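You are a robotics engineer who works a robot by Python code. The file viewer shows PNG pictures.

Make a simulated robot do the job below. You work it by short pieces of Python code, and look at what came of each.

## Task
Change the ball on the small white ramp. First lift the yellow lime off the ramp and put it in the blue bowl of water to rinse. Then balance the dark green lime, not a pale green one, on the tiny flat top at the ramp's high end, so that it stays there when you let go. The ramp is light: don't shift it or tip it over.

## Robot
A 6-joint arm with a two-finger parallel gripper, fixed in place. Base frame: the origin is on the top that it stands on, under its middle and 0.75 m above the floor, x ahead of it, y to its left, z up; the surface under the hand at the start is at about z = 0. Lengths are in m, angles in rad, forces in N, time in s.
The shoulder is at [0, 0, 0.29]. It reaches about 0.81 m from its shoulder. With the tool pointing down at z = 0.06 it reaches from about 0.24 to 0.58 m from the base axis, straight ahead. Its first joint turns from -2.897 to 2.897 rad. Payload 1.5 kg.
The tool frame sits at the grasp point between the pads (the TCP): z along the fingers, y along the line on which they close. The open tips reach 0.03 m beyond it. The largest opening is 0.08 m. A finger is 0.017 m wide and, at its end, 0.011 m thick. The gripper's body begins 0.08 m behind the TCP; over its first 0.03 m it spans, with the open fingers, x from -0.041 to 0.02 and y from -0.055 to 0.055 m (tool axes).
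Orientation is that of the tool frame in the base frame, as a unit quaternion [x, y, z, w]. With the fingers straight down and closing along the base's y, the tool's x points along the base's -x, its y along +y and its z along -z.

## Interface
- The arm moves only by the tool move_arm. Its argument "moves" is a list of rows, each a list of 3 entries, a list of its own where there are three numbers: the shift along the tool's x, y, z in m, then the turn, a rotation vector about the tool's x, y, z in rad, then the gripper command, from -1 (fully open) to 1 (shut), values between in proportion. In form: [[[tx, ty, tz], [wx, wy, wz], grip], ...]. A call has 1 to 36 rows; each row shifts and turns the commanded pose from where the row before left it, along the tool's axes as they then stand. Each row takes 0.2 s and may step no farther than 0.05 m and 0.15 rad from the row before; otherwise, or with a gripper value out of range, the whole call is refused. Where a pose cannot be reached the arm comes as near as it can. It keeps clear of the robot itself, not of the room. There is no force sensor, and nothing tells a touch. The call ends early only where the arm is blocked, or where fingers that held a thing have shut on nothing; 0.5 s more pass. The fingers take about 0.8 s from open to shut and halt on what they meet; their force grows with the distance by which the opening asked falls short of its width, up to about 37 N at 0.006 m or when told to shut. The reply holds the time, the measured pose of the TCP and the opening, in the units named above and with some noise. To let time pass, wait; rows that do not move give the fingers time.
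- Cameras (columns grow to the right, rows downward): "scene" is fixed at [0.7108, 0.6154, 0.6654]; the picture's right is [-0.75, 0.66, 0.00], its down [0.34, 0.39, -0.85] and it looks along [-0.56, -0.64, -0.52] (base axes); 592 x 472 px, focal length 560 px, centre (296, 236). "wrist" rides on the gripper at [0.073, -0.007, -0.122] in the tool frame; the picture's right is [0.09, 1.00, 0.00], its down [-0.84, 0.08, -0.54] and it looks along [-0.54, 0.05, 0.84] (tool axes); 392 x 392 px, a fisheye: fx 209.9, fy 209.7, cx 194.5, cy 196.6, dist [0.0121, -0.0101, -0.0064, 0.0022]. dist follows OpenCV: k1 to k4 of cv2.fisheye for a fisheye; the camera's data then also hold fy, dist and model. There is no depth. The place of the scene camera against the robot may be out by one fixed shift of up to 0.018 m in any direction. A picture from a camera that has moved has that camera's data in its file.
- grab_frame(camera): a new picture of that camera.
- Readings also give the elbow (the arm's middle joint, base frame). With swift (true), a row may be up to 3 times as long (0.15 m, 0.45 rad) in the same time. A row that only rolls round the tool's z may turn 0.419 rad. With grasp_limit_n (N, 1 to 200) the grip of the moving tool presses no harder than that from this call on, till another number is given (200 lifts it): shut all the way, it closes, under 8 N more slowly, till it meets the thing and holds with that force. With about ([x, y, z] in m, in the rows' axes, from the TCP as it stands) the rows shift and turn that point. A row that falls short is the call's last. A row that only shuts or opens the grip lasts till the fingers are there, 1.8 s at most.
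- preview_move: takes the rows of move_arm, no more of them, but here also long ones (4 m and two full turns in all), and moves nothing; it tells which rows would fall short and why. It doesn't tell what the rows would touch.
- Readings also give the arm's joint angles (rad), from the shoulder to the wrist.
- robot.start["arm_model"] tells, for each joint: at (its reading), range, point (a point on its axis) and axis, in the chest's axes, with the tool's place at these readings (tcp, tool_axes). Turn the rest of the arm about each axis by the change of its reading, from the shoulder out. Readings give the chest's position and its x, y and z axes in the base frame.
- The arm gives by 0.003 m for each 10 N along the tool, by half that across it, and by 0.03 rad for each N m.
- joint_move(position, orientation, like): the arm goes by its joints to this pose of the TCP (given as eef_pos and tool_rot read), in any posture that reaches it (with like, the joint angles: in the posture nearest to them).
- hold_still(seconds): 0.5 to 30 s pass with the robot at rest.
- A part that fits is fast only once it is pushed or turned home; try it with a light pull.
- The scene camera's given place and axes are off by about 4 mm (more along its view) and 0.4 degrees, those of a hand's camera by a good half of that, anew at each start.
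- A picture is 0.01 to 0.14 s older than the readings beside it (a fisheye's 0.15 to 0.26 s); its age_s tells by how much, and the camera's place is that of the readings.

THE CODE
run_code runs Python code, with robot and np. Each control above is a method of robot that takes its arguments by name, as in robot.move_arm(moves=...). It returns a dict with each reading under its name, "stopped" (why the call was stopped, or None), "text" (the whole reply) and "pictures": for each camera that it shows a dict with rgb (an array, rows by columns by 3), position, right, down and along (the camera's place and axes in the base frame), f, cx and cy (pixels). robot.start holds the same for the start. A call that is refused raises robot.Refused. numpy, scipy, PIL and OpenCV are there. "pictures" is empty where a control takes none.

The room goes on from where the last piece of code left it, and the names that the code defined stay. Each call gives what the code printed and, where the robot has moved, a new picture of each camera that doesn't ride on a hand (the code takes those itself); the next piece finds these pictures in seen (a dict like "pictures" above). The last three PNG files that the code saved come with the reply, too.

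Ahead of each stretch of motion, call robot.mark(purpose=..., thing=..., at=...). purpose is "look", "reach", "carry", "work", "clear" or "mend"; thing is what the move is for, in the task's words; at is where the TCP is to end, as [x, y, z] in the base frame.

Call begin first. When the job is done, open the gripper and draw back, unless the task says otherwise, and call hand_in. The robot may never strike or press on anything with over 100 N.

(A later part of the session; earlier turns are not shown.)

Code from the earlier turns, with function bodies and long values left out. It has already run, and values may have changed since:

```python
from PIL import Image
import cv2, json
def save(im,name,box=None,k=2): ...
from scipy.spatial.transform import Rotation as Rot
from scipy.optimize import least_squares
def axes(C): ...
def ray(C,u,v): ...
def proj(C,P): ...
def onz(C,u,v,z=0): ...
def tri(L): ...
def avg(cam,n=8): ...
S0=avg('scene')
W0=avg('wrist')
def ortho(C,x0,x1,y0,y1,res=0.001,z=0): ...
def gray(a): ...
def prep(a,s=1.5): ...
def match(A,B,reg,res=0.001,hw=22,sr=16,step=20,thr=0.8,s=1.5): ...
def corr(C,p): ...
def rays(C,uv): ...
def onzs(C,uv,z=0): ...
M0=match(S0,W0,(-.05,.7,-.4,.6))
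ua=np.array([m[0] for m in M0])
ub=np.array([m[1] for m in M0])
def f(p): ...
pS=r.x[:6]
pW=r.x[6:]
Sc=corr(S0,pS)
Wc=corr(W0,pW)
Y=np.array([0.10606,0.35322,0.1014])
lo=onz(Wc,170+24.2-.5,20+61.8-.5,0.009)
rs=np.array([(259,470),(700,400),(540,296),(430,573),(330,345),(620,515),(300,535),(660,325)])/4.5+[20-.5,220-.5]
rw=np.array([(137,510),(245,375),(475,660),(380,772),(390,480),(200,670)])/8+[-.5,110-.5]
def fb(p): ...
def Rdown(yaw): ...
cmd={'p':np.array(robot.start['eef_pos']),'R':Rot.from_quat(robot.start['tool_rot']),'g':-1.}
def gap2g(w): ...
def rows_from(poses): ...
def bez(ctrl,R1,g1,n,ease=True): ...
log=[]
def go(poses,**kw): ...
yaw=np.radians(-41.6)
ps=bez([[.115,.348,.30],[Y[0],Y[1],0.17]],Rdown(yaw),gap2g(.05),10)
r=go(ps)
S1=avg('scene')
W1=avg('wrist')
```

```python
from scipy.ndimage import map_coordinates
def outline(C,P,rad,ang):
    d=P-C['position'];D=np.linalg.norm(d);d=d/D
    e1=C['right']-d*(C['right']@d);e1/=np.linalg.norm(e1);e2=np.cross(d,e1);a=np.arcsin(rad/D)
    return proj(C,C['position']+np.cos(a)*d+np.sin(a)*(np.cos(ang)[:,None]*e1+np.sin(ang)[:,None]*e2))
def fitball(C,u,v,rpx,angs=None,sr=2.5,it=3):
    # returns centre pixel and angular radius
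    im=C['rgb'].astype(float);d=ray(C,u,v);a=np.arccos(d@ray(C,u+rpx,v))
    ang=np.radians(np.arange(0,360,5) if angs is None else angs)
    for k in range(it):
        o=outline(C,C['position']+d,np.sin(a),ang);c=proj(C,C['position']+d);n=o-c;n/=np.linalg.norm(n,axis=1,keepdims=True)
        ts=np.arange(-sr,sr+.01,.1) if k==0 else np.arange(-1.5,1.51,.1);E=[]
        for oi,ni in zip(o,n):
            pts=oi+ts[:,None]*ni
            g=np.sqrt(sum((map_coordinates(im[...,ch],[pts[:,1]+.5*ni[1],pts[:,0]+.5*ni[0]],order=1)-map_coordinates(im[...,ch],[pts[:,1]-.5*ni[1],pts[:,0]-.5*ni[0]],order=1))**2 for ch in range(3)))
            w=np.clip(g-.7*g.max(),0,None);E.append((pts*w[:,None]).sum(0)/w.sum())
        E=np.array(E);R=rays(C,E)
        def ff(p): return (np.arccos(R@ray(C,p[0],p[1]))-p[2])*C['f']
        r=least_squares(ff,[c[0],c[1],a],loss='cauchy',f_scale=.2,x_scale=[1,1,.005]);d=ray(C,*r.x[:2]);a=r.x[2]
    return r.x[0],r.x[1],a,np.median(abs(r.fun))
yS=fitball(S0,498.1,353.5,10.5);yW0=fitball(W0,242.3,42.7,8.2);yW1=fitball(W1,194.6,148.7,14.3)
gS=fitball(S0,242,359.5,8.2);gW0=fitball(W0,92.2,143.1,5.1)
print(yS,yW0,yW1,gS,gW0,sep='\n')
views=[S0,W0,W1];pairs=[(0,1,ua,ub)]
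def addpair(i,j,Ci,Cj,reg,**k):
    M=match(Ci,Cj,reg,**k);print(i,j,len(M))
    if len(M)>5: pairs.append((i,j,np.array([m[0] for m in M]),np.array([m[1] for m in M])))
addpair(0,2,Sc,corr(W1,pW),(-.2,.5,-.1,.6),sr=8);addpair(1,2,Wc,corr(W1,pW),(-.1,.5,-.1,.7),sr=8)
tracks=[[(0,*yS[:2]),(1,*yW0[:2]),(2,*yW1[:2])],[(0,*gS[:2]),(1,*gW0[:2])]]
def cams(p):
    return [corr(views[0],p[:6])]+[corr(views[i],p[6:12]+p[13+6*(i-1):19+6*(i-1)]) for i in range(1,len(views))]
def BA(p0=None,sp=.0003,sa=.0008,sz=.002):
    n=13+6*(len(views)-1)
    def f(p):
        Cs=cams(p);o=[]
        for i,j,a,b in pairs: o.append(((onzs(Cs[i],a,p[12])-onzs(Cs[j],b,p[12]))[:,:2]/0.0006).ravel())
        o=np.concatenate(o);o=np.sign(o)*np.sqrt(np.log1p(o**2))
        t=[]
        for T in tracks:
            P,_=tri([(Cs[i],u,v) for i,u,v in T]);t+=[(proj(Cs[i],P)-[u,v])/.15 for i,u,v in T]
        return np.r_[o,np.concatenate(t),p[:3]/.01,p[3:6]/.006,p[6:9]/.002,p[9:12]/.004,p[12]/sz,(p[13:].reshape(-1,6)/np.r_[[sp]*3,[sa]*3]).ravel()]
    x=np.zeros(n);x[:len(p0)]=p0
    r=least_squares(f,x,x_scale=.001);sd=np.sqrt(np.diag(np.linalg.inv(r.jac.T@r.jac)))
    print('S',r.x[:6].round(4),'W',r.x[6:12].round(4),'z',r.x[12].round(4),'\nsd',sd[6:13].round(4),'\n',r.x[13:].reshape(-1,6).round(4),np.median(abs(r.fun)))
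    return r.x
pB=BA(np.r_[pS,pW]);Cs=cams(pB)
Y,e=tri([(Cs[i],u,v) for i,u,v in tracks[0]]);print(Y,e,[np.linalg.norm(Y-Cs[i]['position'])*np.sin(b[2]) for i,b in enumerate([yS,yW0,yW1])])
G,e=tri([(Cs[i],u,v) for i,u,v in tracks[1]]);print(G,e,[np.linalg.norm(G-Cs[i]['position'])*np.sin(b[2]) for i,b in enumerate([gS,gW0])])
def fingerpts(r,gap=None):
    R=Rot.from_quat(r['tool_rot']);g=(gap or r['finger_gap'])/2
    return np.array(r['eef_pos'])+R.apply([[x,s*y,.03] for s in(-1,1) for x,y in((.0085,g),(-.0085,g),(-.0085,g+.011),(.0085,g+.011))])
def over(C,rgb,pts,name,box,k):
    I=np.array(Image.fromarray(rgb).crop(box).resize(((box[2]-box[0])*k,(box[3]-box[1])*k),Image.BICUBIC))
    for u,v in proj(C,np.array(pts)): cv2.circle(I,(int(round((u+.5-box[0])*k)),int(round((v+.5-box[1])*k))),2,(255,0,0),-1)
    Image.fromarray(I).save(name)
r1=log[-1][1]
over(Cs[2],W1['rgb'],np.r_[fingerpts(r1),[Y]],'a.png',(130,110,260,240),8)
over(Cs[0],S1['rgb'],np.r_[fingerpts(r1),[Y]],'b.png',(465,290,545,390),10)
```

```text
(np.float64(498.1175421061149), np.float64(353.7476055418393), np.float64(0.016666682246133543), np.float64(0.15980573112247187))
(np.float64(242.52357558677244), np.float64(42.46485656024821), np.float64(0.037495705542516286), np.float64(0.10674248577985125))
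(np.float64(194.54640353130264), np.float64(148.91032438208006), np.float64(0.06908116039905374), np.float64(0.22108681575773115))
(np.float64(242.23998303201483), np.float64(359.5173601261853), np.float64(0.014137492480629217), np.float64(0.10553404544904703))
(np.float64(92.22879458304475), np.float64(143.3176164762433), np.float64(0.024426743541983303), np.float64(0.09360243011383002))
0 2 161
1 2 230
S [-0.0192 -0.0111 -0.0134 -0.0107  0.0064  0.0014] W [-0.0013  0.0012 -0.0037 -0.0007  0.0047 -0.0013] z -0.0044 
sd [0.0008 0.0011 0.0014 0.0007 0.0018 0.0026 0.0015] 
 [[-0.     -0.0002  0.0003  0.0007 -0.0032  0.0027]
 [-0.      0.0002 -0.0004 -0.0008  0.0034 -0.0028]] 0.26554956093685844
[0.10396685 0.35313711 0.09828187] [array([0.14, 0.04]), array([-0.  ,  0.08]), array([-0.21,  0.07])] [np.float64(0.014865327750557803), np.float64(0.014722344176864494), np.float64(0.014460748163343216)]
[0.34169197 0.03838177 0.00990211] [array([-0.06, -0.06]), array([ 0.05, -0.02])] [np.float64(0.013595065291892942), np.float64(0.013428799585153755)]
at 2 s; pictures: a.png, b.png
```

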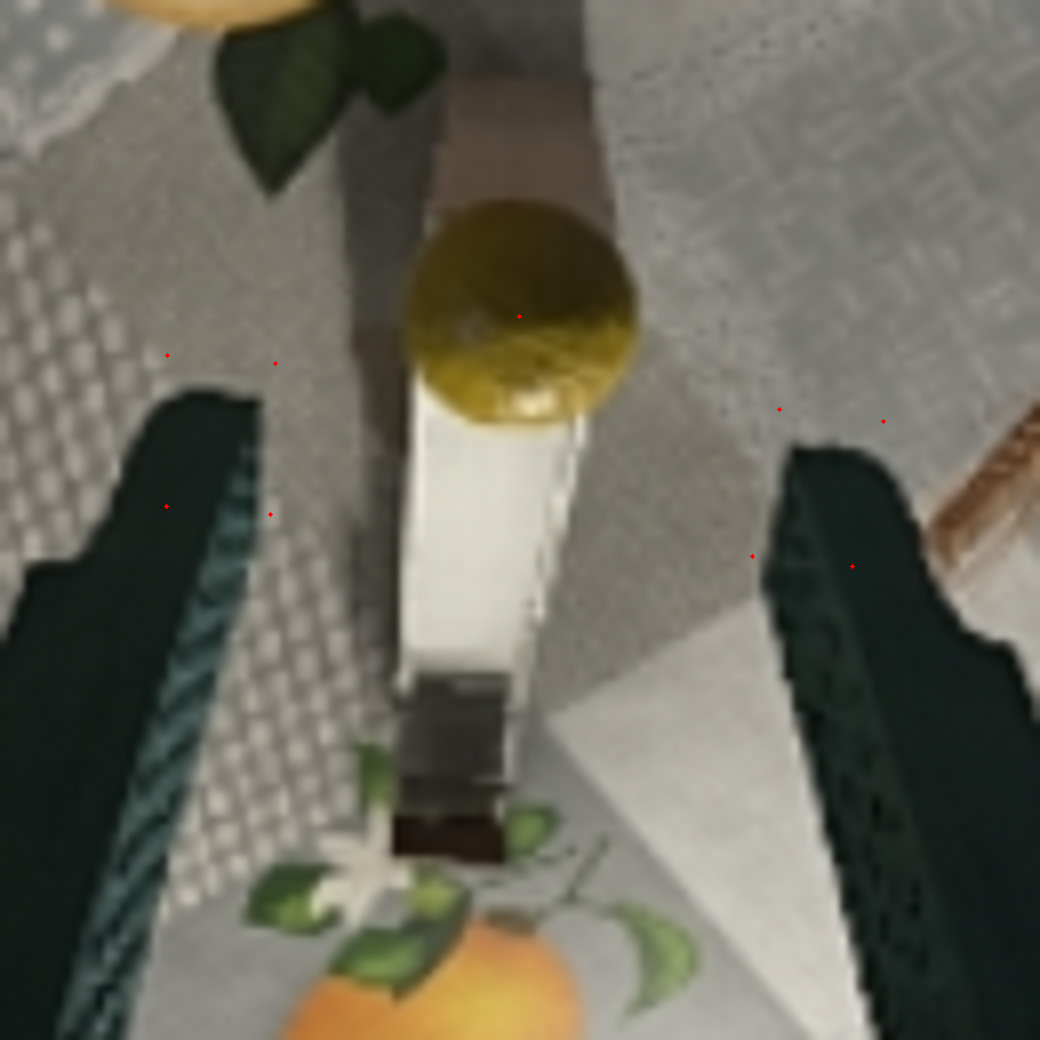

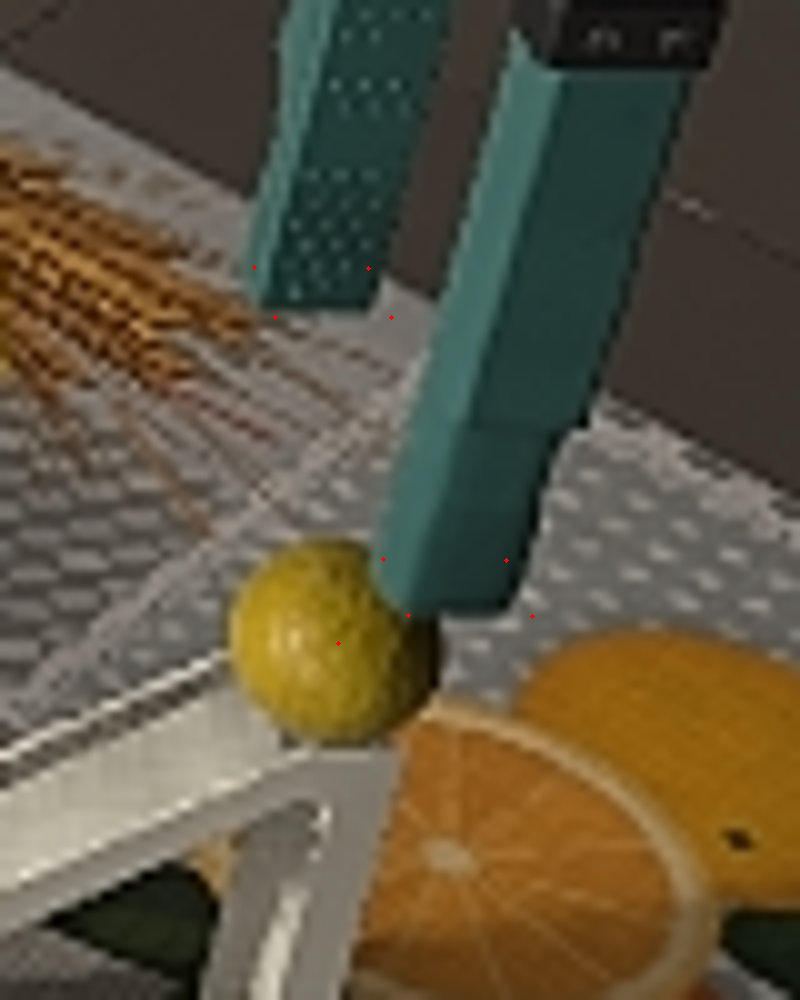

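```python
def onR(R):
    U,_,Vt=np.linalg.svd(R);return U@Vt
ms=[]
for rr,C in ((robot.start,W0),(r1,W1)):
    R=Rot.from_quat(rr['tool_rot']);ms.append((R.inv().apply(C['position']-rr['eef_pos']),R.inv()*Rot.from_matrix(onR(axes(C)))))
    print(ms[-1][0].round(4),ms[-1][1].as_rotvec().round(4))
tm=np.mean([m[0] for m in ms],0);Rm=Rot.concatenate([m[1] for m in ms]).mean().as_matrix()
def toolof(C,d=np.zeros(6)):
    R=onR(axes(C))@Rm.T;p=C['position']-R@tm
    piv=np.array([0,0,-.12]);R2=R@Rot.from_rotvec(d[3:]).as_matrix()
    return p+R@piv-R2@piv+R@d[:3],R2
def wcam(C,d,w):
    p,R=toolof(C,d);D=dict(C);D['position']=p+R@tm;D['right'],D['down'],D['along']=(R@Rm).T
    return corr(D,w)
def cams(p): return [corr(views[0],p[:6])]+[wcam(views[i],p[13+6*(i-1):19+6*(i-1)],p[6:12]) for i in range(1,len(views))]
def toolB(p,i): return toolof(views[i],p[13+6*(i-1):19+6*(i-1)])
g=.051/2
# (camera view, tool view, point in tool, uv, sigma px)
lm=[(2,2,[.0085,-g,.03],(130+261/8-.5,110+400/8-.5),.6),(2,2,[.0085,g,.03],(130+792/8-.5,110+447/8-.5),.6),(2,2,[-.0085,g,.03],(130+762/8-.5,110+582/8-.5),1.),
    (0,2,[-.0085,-g,.03],(465+261/10-.5,290+309/10-.5),.4),(0,2,[.0085,-g,.03],(465+373/10-.5,290+309/10-.5),.4),(0,2,[-.0085,g,.03],(465+372/10-.5,290+555/10-.5),.6)]
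def BA(p0=None,sp=.001,sa=.004,sz=.001):
    n=13+6*(len(views)-1)
    def f(p,show=False):
        Cs=cams(p);o=[]
        for i,j,a,b in pairs:
            Pa=onzs(Cs[i],a,p[12]);Pb=onzs(Cs[j],b,p[12])
            o.append(((proj(Cs[i],Pb)-a)/.5).ravel());o.append(((proj(Cs[j],Pa)-b)/.5).ravel())
        o=np.concatenate(o);o=np.sign(o)*np.sqrt(np.log1p(o**2))
        t=[]
        for T in tracks:
            P,_=tri([(Cs[i],u,v) for i,u,v in T]);t+=[(proj(Cs[i],P)-[u,v])/.15 for i,u,v in T]
        for i,j,q,uv,s in lm:
            tp,R=toolB(p,j);e=proj(Cs[i],tp+R@q)-uv;t.append(e/s)
            if show: print('lm',i,j,e.round(2))
        return np.r_[o,np.concatenate(t),p[:3]/.01,p[3:6]/.006,p[6:9]/.002,p[9:12]/.004,p[12]/sz,(p[13:].reshape(-1,6)/np.r_[[sp]*3,[sa]*3]).ravel()]
    x=np.zeros(n);x[:len(p0)]=p0
    r=least_squares(f,x,x_scale=.001);sd=np.sqrt(np.diag(np.linalg.inv(r.jac.T@r.jac)));f(r.x,True)
    print('S',r.x[:6].round(4),'W',r.x[6:12].round(4),'z',r.x[12].round(4),'\nsd',sd[6:13].round(4),'\n',r.x[13:].reshape(-1,6).round(4),np.median(abs(r.fun)))
    return r.x
pB=BA(np.r_[pS,pW]);Cs=cams(pB)
Y,e=tri([(Cs[i],u,v) for i,u,v in tracks[0]]);print(Y,e,[np.linalg.norm(Y-Cs[i]['position'])*np.sin(b[2]) for i,b in enumerate([yS,yW0,yW1])])
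G,e=tri([(Cs[i],u,v) for i,u,v in tracks[1]]);print(G,e,[np.linalg.norm(G-Cs[i]['position'])*np.sin(b[2]) for i,b in enumerate([gS,gW0])])
tp,R=toolB(pB,2);print('tool',tp,'Y in tool',R.T@(Y-tp), 'delta',Y-tp)
def fpts(tp,R,gap): 
    g=gap/2;return tp+np.array([[x,s*y,.03] for s in(-1,1) for x,y in((.0085,g),(-.0085,g),(-.0085,g+.011),(.0085,g+.011))]+[[x,s*g,z] for s in(-1,1) for x in(-.0085,.0085) for z in (.02,.01,0,-.01)])@R.T
over(Cs[2],W1['rgb'],np.r_[fpts(tp,R,.051),[Y]],'a.png',(130,110,260,240),8)
over(Cs[0],S1['rgb'],np.r_[fpts(tp,R,.051),[Y]],'b.png',(465,290,545,390),10)
over(Cs[0],S0['rgb'],fpts(*toolB(pB,1),.08),'c.png',(370,185,480,275),9)
```

```text
[ 0.0728 -0.0075 -0.1217] [-0.4617 -0.4236  1.4344]
[ 0.0709 -0.0064 -0.1221] [-0.4624 -0.4229  1.434 ]
lm 2 2 [ 1.35 -0.45]
lm 2 2 [-0.79 -0.72]
lm 2 2 [-0.48  0.9 ]
lm 0 2 [-0.4  -0.19]
lm 0 2 [ 0.15 -0.17]
lm 0 2 [-0.33 -0.19]
S [-0.0135 -0.0091 -0.0012 -0.0107  0.0064  0.0013] W [-0.0002 -0.0013 -0.0009 -0.0001  0.0028 -0.0009] z -0.0012 
sd [0.0005 0.0005 0.0007 0.0023 0.0025 0.0028 0.0008] 
 [[ 0.0005  0.0007  0.0014 -0.0003  0.0005  0.0028]
 [-0.0007 -0.0002 -0.0025 -0.0033 -0.0016 -0.0058]] 0.14590671662970567
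[0.10368361 0.35406195 0.0997195 ] [array([0.15, 0.07]), array([-0.01,  0.04]), array([-0.18,  0.12])] [np.float64(0.014622040659034375), np.float64(0.014488423595178438), np.float64(0.0142329921976067)]
[0.33753996 0.04449129 0.01286359] [array([-0.06, -0.06]), array([ 0.05, -0.02])] [np.float64(0.013371094396071157), np.float64(0.013206926416866476)]
tool [0.10672728 0.3522722  0.1717181 ] Y in tool [ 0.00381777 -0.00071143  0.07198044] delta [-0.00304367  0.00178975 -0.0719986 ]
at 2 s; pictures: a.png, b.png, c.png
```

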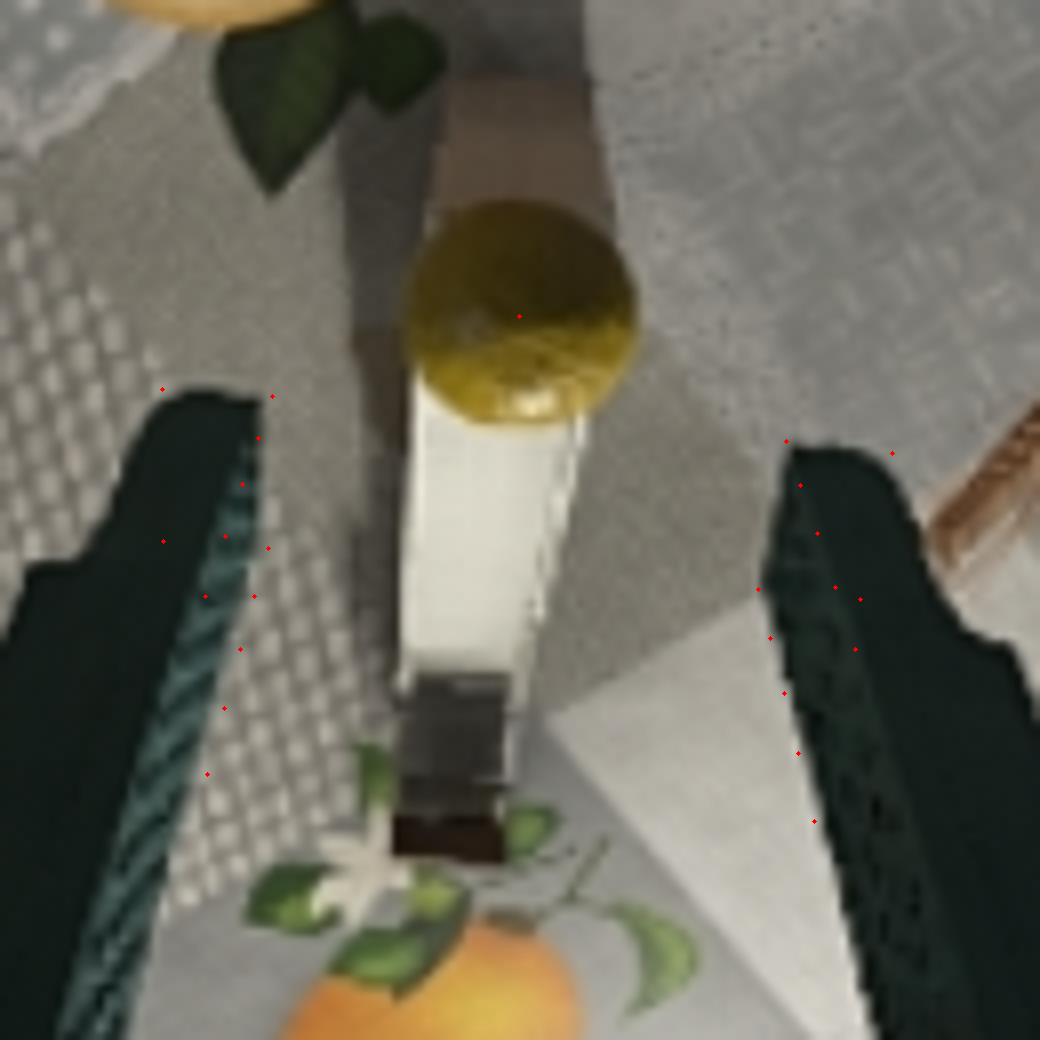

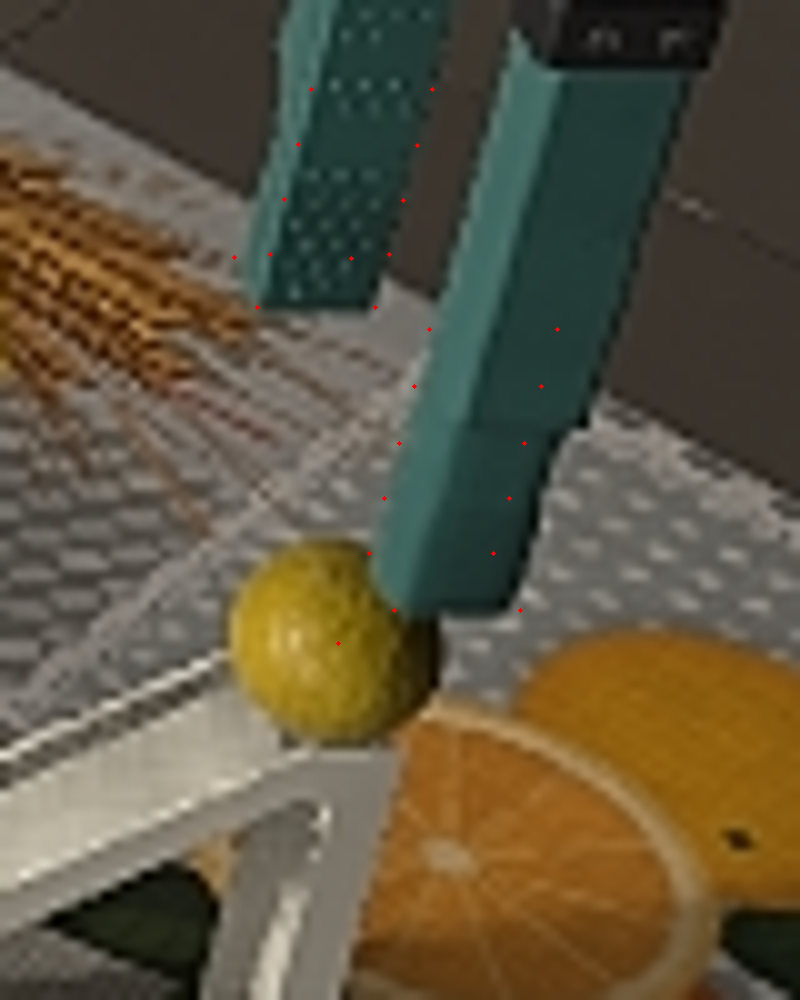

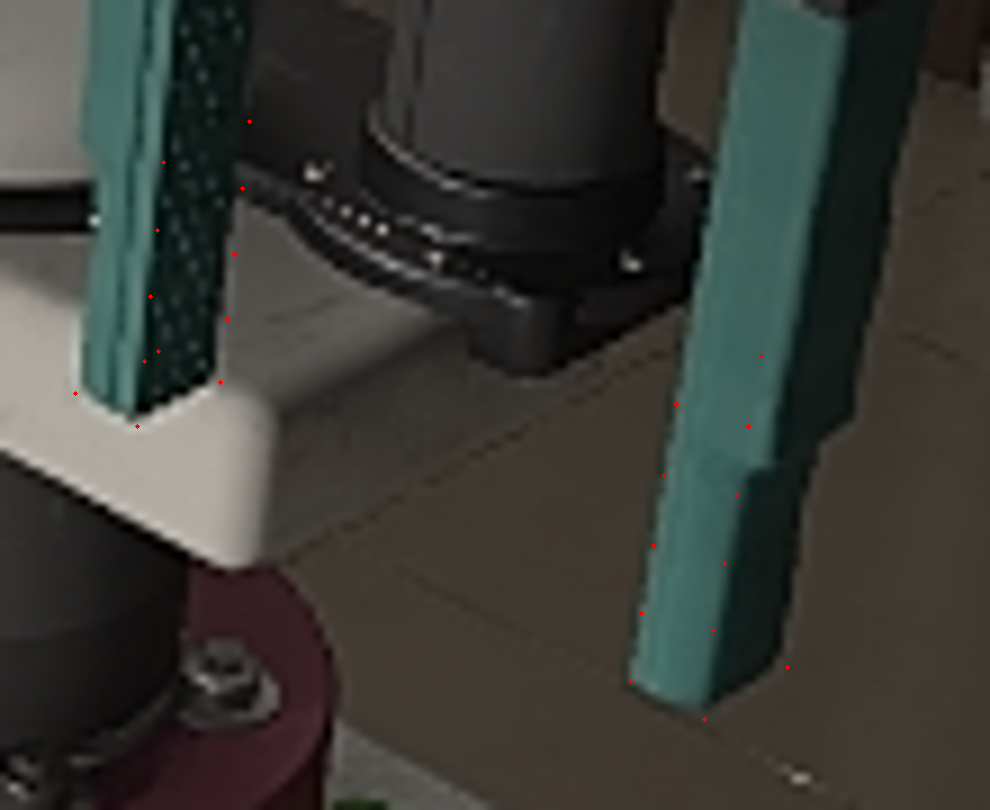

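```python
tm=np.array([.0728,-.0073,-.1218])
pB=BA(pB);Cs=cams(pB)
Y,e=tri([(Cs[i],u,v) for i,u,v in tracks[0]]);tp,R=toolB(pB,2);print(Y,tp,R.T@(Y-tp))
tgt=cmd['p']+(Y-(tp+R@[0,0,.0228]));print(tgt)
robot.mark(purpose='reach',thing='yellow lime',at=tgt.tolist())
r2=go(bez([tgt+[0,0,.03],tgt],cmd['R'],gap2g(.044),5))
S2=avg('scene');W2=avg('wrist')
print(toolof(W2)[0])
C=wcam(W2,pB[19:25],pB[6:12]);tp,R=toolof(W2,pB[19:25])
print(R.T@(Y-tp))
over(C,W2['rgb'],np.r_[fpts(tp,R,r2['finger_gap']),[Y]],'a.png',(130,110,260,240),8)
over(Cs[0],S2['rgb'],np.r_[fpts(tp,R,r2['finger_gap']),[Y]],'b.png',(460,310,540,410),10)
```

```text
lm 2 2 [ 1.37 -0.42]
lm 2 2 [-0.78 -0.67]
lm 2 2 [-0.47  0.94]
lm 0 2 [-0.41 -0.19]
lm 0 2 [ 0.14 -0.17]
lm 0 2 [-0.36 -0.19]
S [-0.0138 -0.0088 -0.0018 -0.0107  0.0059  0.001 ] W [ 0.     -0.0005 -0.0005 -0.0004  0.0031 -0.0012] z -0.0011 
sd [0.0005 0.0005 0.0007 0.0023 0.0025 0.0028 0.0008] 
 [[ 0.0005  0.0005  0.0015 -0.0002  0.0009  0.0026]
 [-0.0006  0.     -0.0025 -0.0031 -0.0012 -0.006 ]] 0.14620261956009964
[0.10451501 0.35398138 0.0997898 ] [0.10760086 0.35218164 0.17179726] [ 0.00383244 -0.00072228  0.07199046]
[0.10288895 0.35507948 0.1207923 ]
clock: 3.8
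eef_pos: [0.1023, 0.3548, 0.1214]
tool_rot: [0.355, 0.935, -0.003, 0.002]
finger_gap: 0.045
joint angles: [-1.292, 0.489, 0.0, 1.955, -0.218, 0.82, 1.806]
elbow: [0.047, 0.1604, 0.542]
joints allow a turn about the tool's z of: [1.222, -4.712]
chest position: [-0.0011, 0.0, 0.2906]
chest axes: [[1.0, 0.0, 0.0], [0.0, 1.0, 0.0], [0.0, 0.0, 1.0]] None 
cmd [0.1029 0.3551 0.1208] [ 0.3551  0.9348 -0.      0.    ]
[0.10446256 0.35539748 0.11879369]
[-0.00013643 -0.00142223  0.02148159]
at 4 s; pictures: scene, a.png, b.png
```

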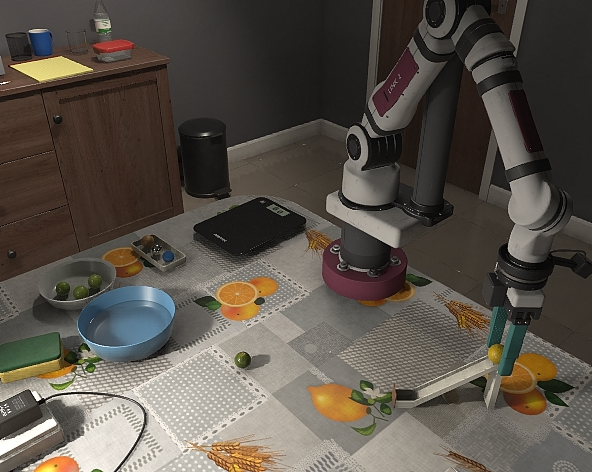

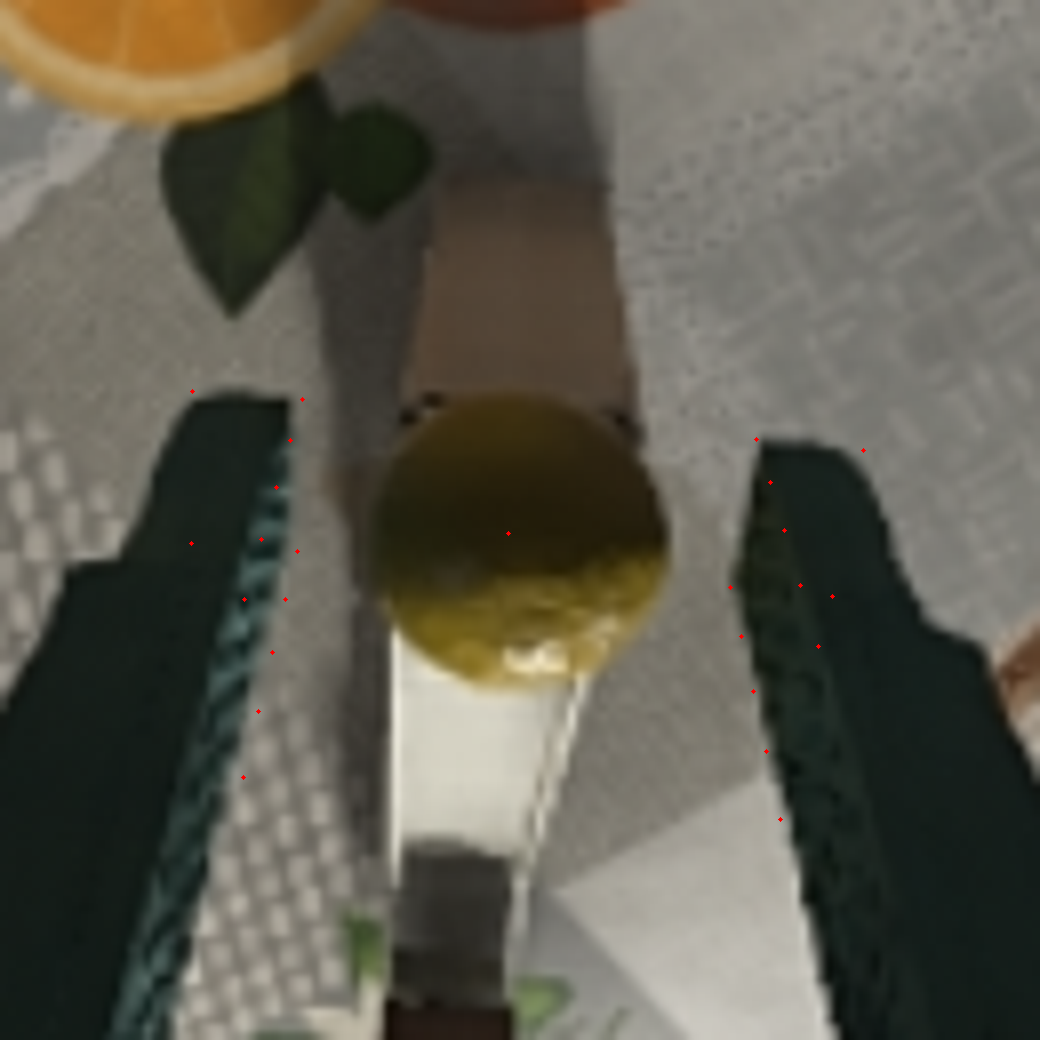

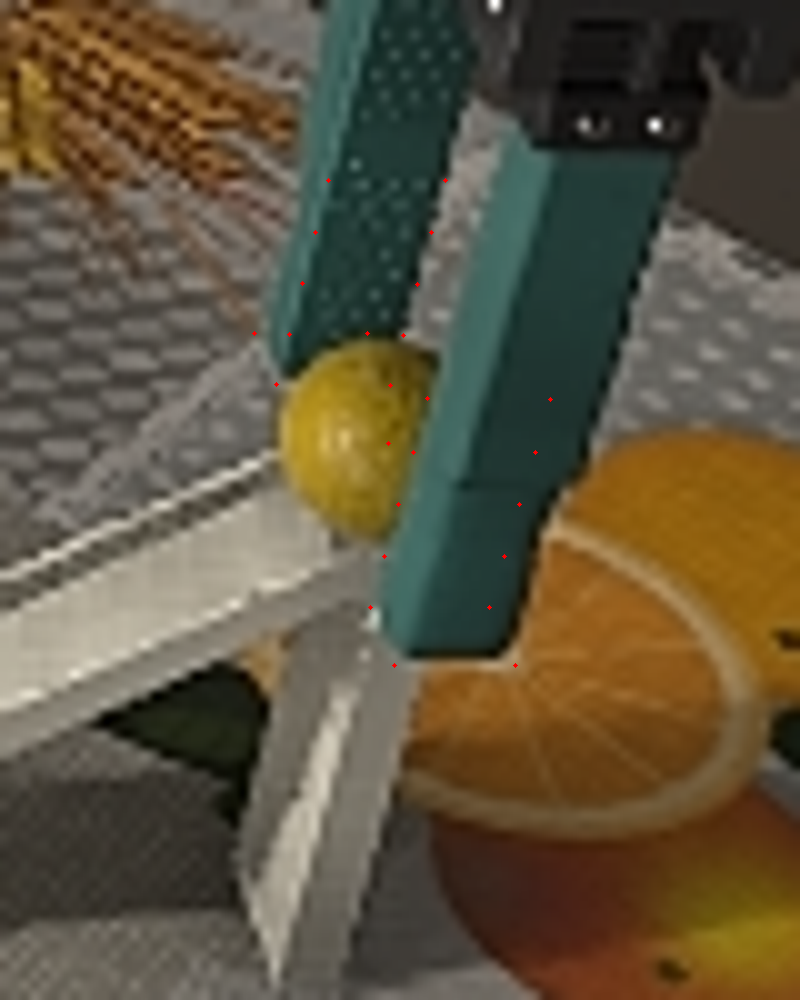

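```python
yW2=fitball(W2,194.5,177.2,18.5);print(yW2)
views.append(W2);tracks[0].append((3,*yW2[:2]))
addpair(0,3,Cs[0],C,(-.2,.5,-.1,.6),sr=6);addpair(2,3,Cs[2],C,(-.1,.4,.1,.7),sr=6,thr=.9)
pB=BA(np.r_[pB,pB[19:25]]);Cs=cams(pB)
Y,e=tri([(Cs[i],u,v) for i,u,v in tracks[0]]);tp,R=toolB(pB,3);print(Y,e,tp,R.T@(Y-tp),toolB(pB,2)[0])
print([np.linalg.norm(Y-Cs[i]['position'])*np.sin(b[2]) for i,b in enumerate([yS,yW0,yW1,yW2])])
```

```text
(np.float64(194.26379191234625), np.float64(177.31311812996657), np.float64(0.08802439665257605), np.float64(0.29986457863987825))
0 3 138
2 3 224
lm 2 2 [ 1.44 -0.45]
lm 2 2 [-0.84 -0.72]
lm 2 2 [-0.51  0.87]
lm 0 2 [-0.42 -0.14]
lm 0 2 [ 0.11 -0.11]
lm 0 2 [-0.37 -0.18]
S [-0.0138 -0.0081 -0.0026 -0.0103  0.0055  0.0008] W [ 0.0001 -0.0003 -0.0008  0.0001  0.0025 -0.0011] z -0.0018 
sd [0.0005 0.0004 0.0007 0.002  0.0023 0.0027 0.0007] 
 [[ 0.0003  0.0005  0.0019 -0.0006  0.0007  0.0019]
 [-0.0005  0.     -0.0019 -0.0034 -0.0015 -0.0067]
 [ 0.0001 -0.0002 -0.0017  0.0017  0.0009  0.0019]] 0.13407963296053818
[0.10453702 0.35408048 0.09924526] [array([0.17, 0.07]), array([-0.  ,  0.07]), array([-0.12,  0.13]), array([-0.13, -0.01])] [0.10406598 0.35522921 0.12052979] [-0.00101339 -0.00044206  0.02129203] [0.1075992  0.35224884 0.17119208]
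[np.float64(0.014637443026353147), np.float64(0.014506528916703676), np.float64(0.014251784193215804), np.float64(0.01423663174401977)]
at 4 s; pictures: none, as the robot has not moved
```

```python
cmdY=dict(cmd)
r3=go([(cmd['p'],cmd['R'],1.)],grasp_limit_n=6)
S3=avg('scene');W3=avg('wrist')
print(fitball(W3,194.5,177.2,18.5))
if 0.022<r3['finger_gap']<0.032:
    up=cmd['p']+[0,0,.045]
    robot.mark(purpose='carry',thing='yellow lime',at=up.tolist())
    r4=go(bez([up],cmd['R'],1.,4))
    S4=avg('scene',12);W4=avg('wrist',12)
    print(fitball(W4,194.5,177.2,18.5))
    save(W4['rgb'],'a.png',(155,110,235,210),k=10)
    save(S4['rgb'],'b.png',(460,310,540,410),k=10)
save(W3['rgb'],'c.png',(155,130,235,230),k=10)
```

```text
clock: 5.4
eef_pos: [0.1025, 0.3547, 0.1213]
tool_rot: [0.355, 0.935, -0.002, 0.002]
finger_gap: 0.0275
joint angles: [-1.292, 0.489, 0.0, 1.957, -0.216, 0.819, 1.806]
elbow: [0.047, 0.1604, 0.542]
joints allow a turn about the tool's z of: [1.222, -4.712]
chest position: [-0.0011, 0.0, 0.2906]
chest axes: [[1.0, 0.0, 0.0], [0.0, 1.0, 0.0], [0.0, 0.0, 1.0]] None 
cmd [0.1029 0.3551 0.1208] [ 0.3551  0.9348 -0.      0.    ]
(np.float64(194.25416793699273), np.float64(178.0009708064417), np.float64(0.08757589519102606), np.float64(0.3464600704861534))
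clock: 6.7
eef_pos: [0.1019, 0.3562, 0.1672]
tool_rot: [0.355, 0.935, -0.002, 0.001]
finger_gap: 0.0275
joint angles: [-1.293, 0.389, 0.0, 1.915, -0.264, 0.981, 1.759]
elbow: [0.0386, 0.1343, 0.5527]
joints allow a turn about the tool's z of: [1.222, -4.712]
chest position: [-0.0011, 0.0, 0.2906]
chest axes: [[1.0, 0.0, 0.0], [0.0, 1.0, 0.0], [0.0, 0.0, 1.0]] None 
cmd [0.1029 0.3551 0.1658] [ 0.3551  0.9348 -0.      0.    ]
(np.float64(194.4012735187286), np.float64(177.63928513307246), np.float64(0.08832504280951317), np.float64(0.33095050957106054))
at 7 s; pictures: scene, a.png, b.png, c.png
```

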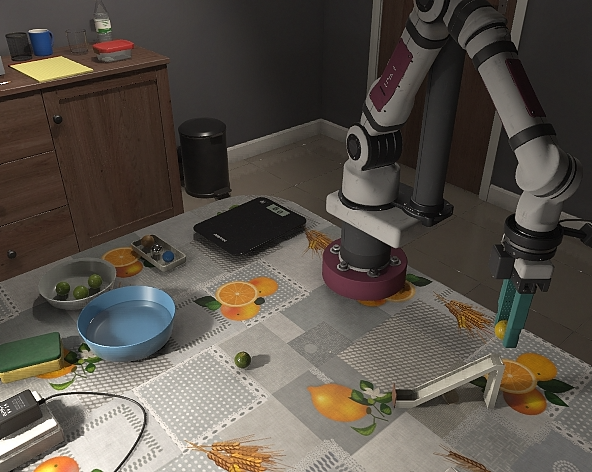

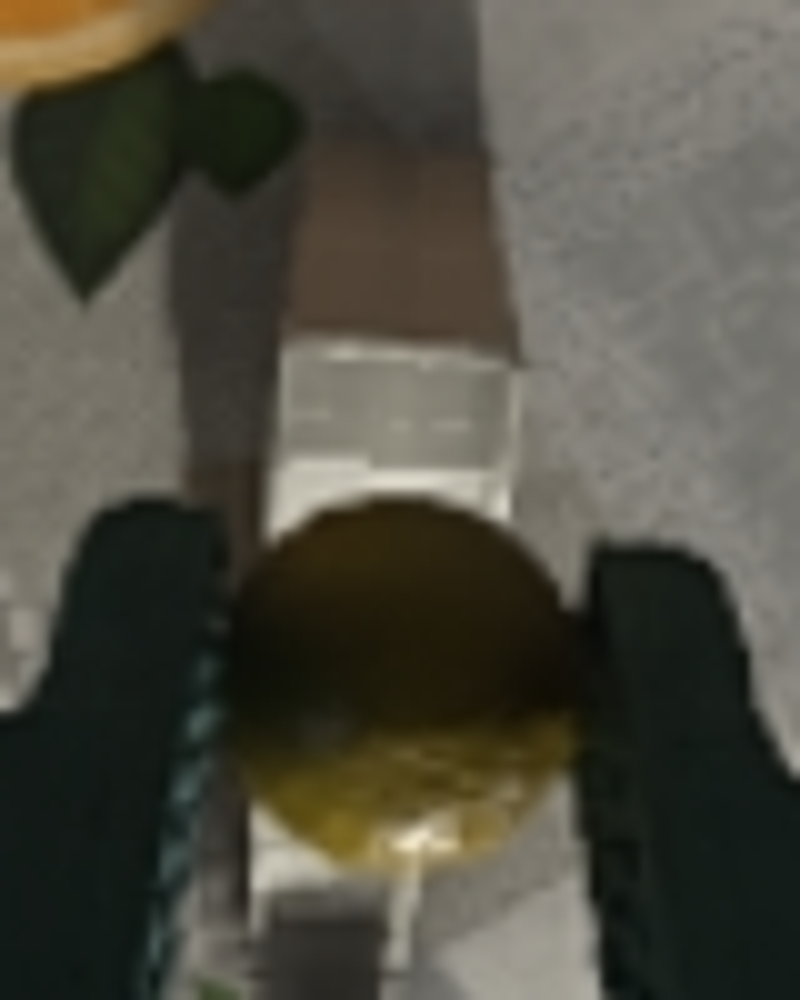

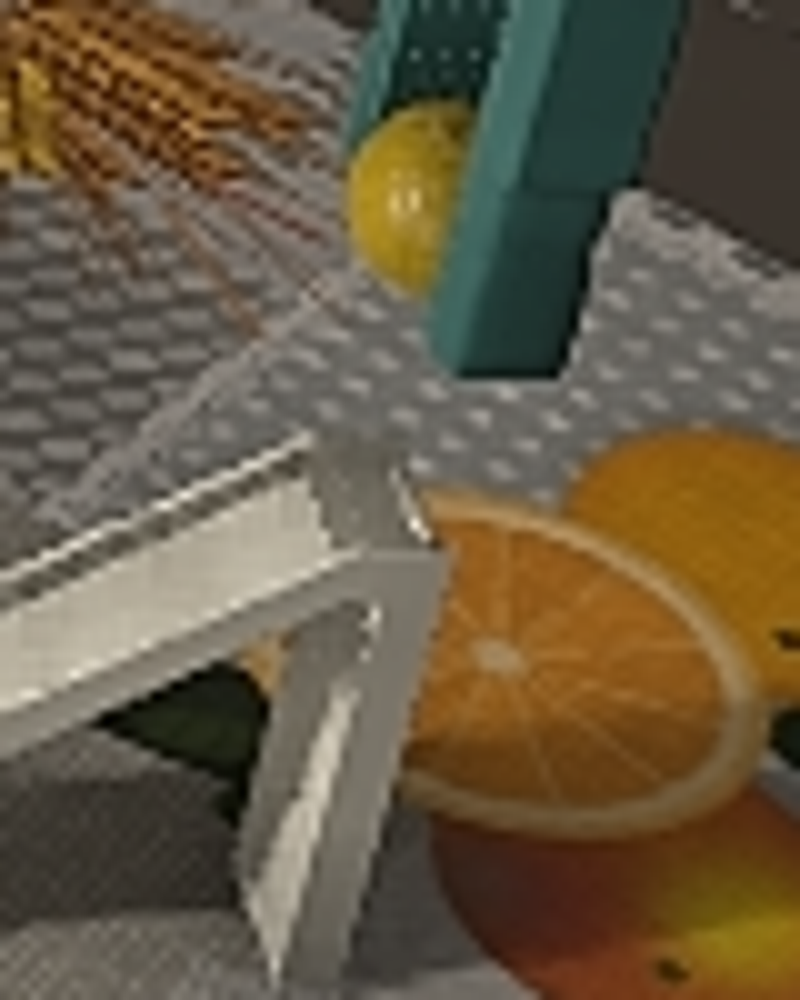

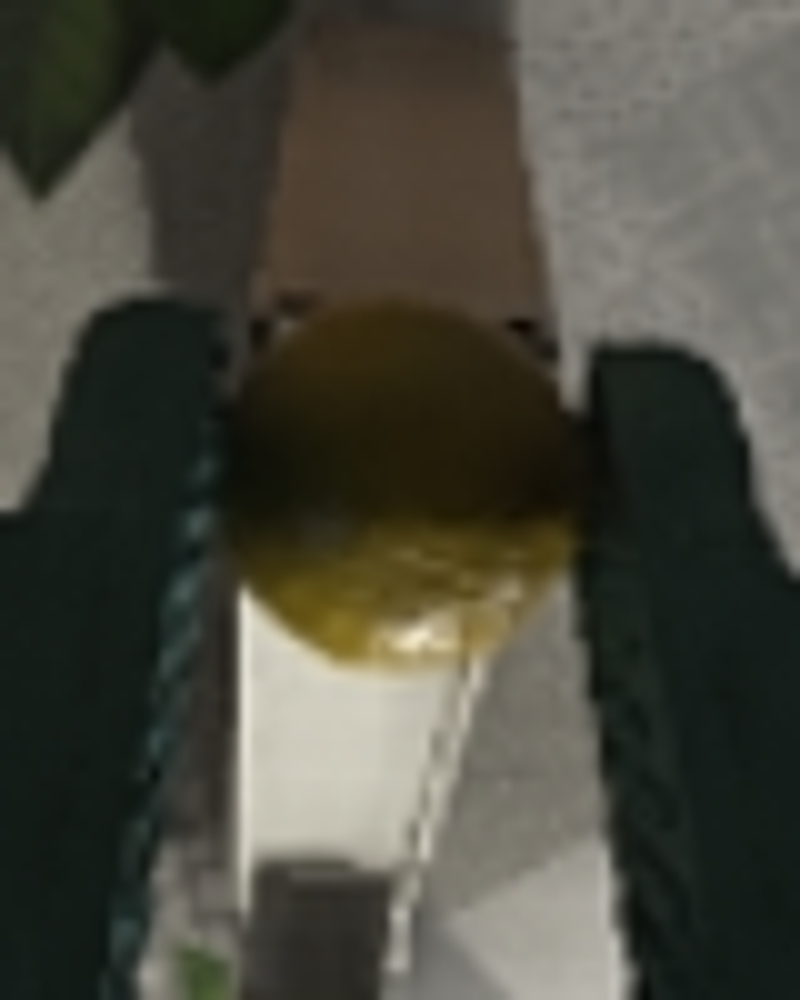

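```python
views.append(W4);C=wcam(W4,np.zeros(6),pB[6:12])
addpair(0,4,Cs[0],C,(-.2,.5,-.1,.6),sr=6);addpair(3,4,Cs[3],C,(-.1,.4,.1,.7),sr=6,thr=.9);addpair(2,4,Cs[2],C,(-.1,.15,.1,.7),sr=6,thr=.9)
pB=BA(pB);Cs=cams(pB)
Y,e=tri([(Cs[i],u,v) for i,u,v in tracks[0]]);print(Y,[toolB(pB,i)[0] for i in (2,3,4)])
sp_=lambda x,y:(460+x/10-.5,310+y/10-.5);wp_=lambda x,y:(155+x/10-.5,110+y/10-.5)
ex=np.array([np.cos(np.radians(138.4)),np.sin(np.radians(138.4)),0]);ey=np.array([ex[1],-ex[0],0])
for nm,a,b in [('back near',(448,550),(520,362)),('front near',(360,552),(512,478)),('front far',(310,432),(274,455)),('back far',(398,432),(282,338))]:
    P,e=tri([(Cs[0],*sp_(*a)),(Cs[4],*wp_(*b))]);print(nm,P.round(4),((P-Y)@ex).round(4),((P-Y)@ey).round(4),(P-Y)[2].round(4),e)
save(S4['rgb'],'a.png',(70,275,185,370),k=9)
def fb(p): return np.r_[np.linalg.norm(onzs(Cs[0],rs,p[2])[:,:2]-p[:2],axis=1)-p[3],np.linalg.norm(onzs(Cs[1],rw,p[2])[:,:2]-p[:2],axis=1)-p[3]]
r=least_squares(fb,[.43,-.14,.06,.08],loss='soft_l1',f_scale=.001);print('bowl',r.x,r.fun.round(4));BOWL=r.x
def circ(x,y,z,r,n=40):
    t=np.linspace(0,2*np.pi,n,endpoint=False);return np.c_[x+r*np.cos(t),y+r*np.sin(t),np.full(n,z)]
over(Cs[0],S4['rgb'],np.r_[circ(*BOWL),circ(*BOWL[:2],.025,.073)],'b.png',(70,275,185,370),9)
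over(Cs[1],W0['rgb'],np.r_[circ(*BOWL),circ(*BOWL[:2],.025,.073)],'c.png',(5,145,75,215),12)
```

```text
0 4 160
3 4 220
2 4 160
lm 2 2 [ 1.44 -0.43]
lm 2 2 [-0.78 -0.71]
lm 2 2 [-0.46  0.9 ]
lm 0 2 [-0.42 -0.18]
lm 0 2 [ 0.12 -0.15]
lm 0 2 [-0.37 -0.2 ]
S [-0.0137 -0.0084 -0.0026 -0.0103  0.0053  0.0009] W [ 0.     -0.0003 -0.0007  0.0003  0.0028 -0.0008] z -0.0013 
sd [0.0004 0.0004 0.0007 0.0018 0.0022 0.0026 0.0007] 
 [[ 0.0002  0.0004  0.0015 -0.0001  0.0005  0.0019]
 [-0.0006  0.0001 -0.0023 -0.003  -0.0018 -0.0068]
 [-0.0001 -0.0002 -0.0022  0.002   0.0006  0.0018]
 [ 0.0004 -0.0001  0.0019 -0.0016  0.0011  0.0003]] 0.12001070755782431
[0.1046584  0.35391413 0.0996694 ] [array([0.10773085, 0.35211842, 0.17167353]), array([0.10419334, 0.35510066, 0.12102496]), array([0.10339439, 0.35538897, 0.16466491])]
back near [0.1057 0.3675 0.0886] 0.0082 0.0109 -0.0111 [array([0.5 , 0.32]), array([-0.53,  0.57])]
front near [0.1156 0.3595 0.0885] -0.0045 0.0114 -0.0111 [array([0.59, 0.41]), array([-0.65,  0.68])]
front far [0.0993 0.3413 0.0884] -0.0044 -0.0129 -0.0113 [array([0.64, 0.51]), array([-0.77,  0.8 ])]
back far [0.0898 0.3499 0.0887] 0.0084 -0.0129 -0.011 [array([0.57, 0.41]), array([-0.66,  0.7 ])]
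bowl [ 0.44149031 -0.14515726  0.04815798  0.08124862] [ 0.0003  0.     -0.0011  0.0008  0.0063  0.0001 -0.0009  0.0011  0.0003
 -0.0001  0.0008 -0.0004 -0.0074 -0.0013]
at 7 s; pictures: a.png, b.png, c.png
```

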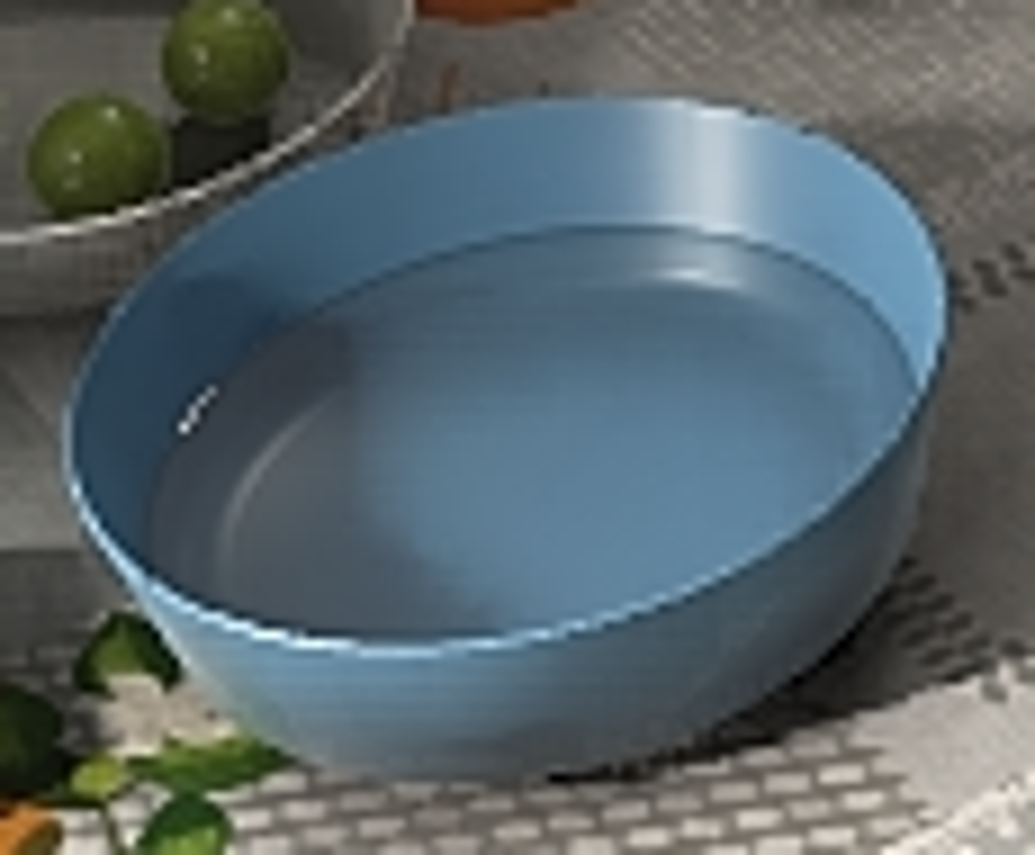

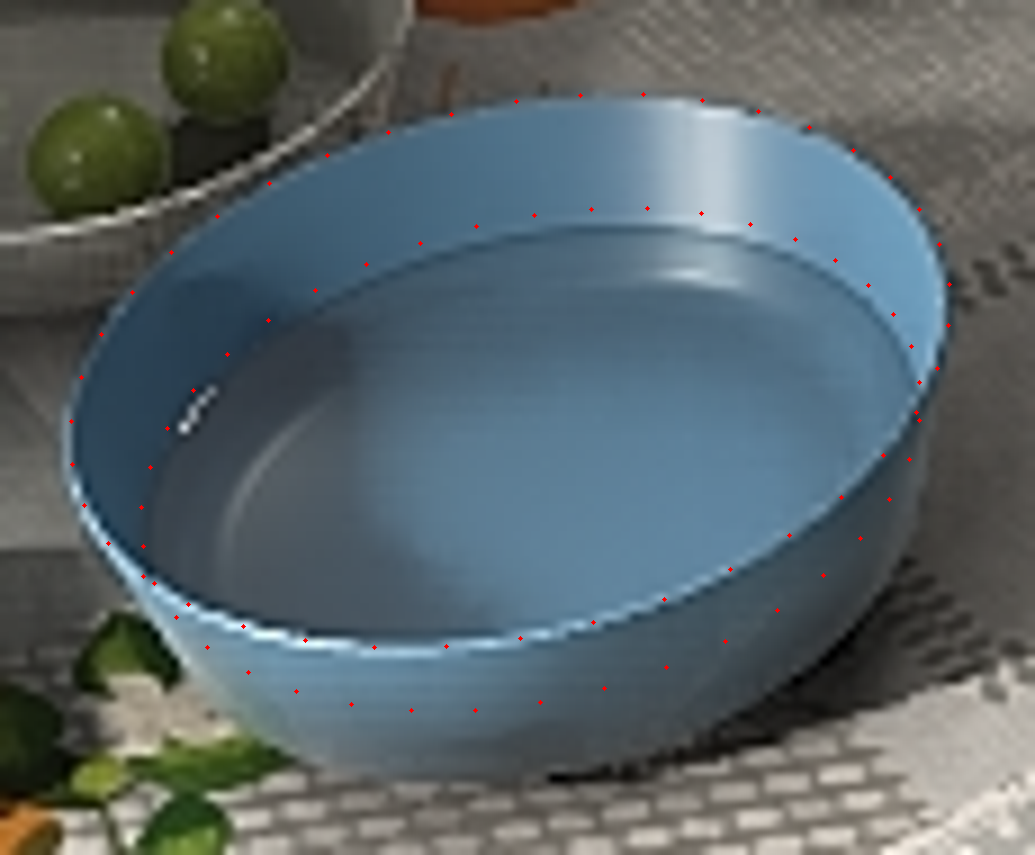

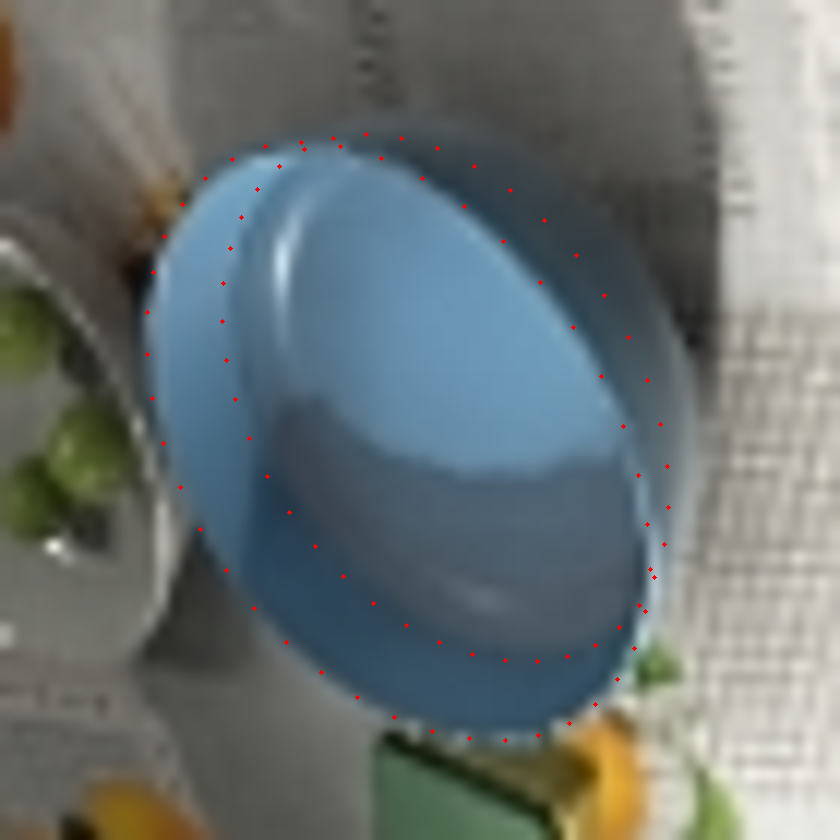

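```python
B=np.array([BOWL[0]-.005,BOWL[1]+.005,0.053])
robot.mark(purpose='carry',thing='yellow lime',at=B.tolist())
ps=bez([[.25,.27,.21],[.42,0.02,.19],[B[0],B[1],.19],[B[0],B[1],.14],B],cmd['R'],1.,22)
print(max(np.linalg.norm(r[0]) for r in rows_from(ps)),[p[0].round(3).tolist() for p in ps[-9:]])
pv=robot.preview_move(moves=rows_from(ps))['text'];print(pv)
if 'every row' in pv:
    r5=go(ps)
    W5=avg('wrist',4);S5=avg('scene',4)
    save(W5['rgb'],'a.png',k=2.5);save(S5['rgb'],'b.png',(20,220,280,390),k=4)
```

```text
0.04467365859994763 [[0.392, -0.012, 0.18], [0.408, -0.049, 0.173], [0.42, -0.082, 0.162], [0.43, -0.111, 0.146], [0.434, -0.13, 0.124], [0.436, -0.138, 0.1], [0.436, -0.14, 0.079], [0.436, -0.14, 0.063], [0.436, -0.14, 0.053]]
every row is in reach
clock: 11.6
eef_pos: [0.4345, -0.1394, 0.0529]
tool_rot: [0.355, 0.935, -0.002, 0.001]
finger_gap: 0.0275
joint angles: [0.311, 0.853, 0.0, 1.55, -0.23, 0.86, 0.192]
elbow: [0.2338, -0.0749, 0.4651]
joints allow a turn about the tool's z of: [2.793, -3.142]
chest position: [-0.0011, 0.0, 0.2906]
chest axes: [[1.0, 0.0, 0.0], [0.0, 1.0, 0.0], [0.0, 0.0, 1.0]] None 
cmd [ 0.4365 -0.1402  0.053 ] [ 0.3551  0.9348 -0.      0.    ]
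at 12 s; pictures: scene, a.png, b.png
```

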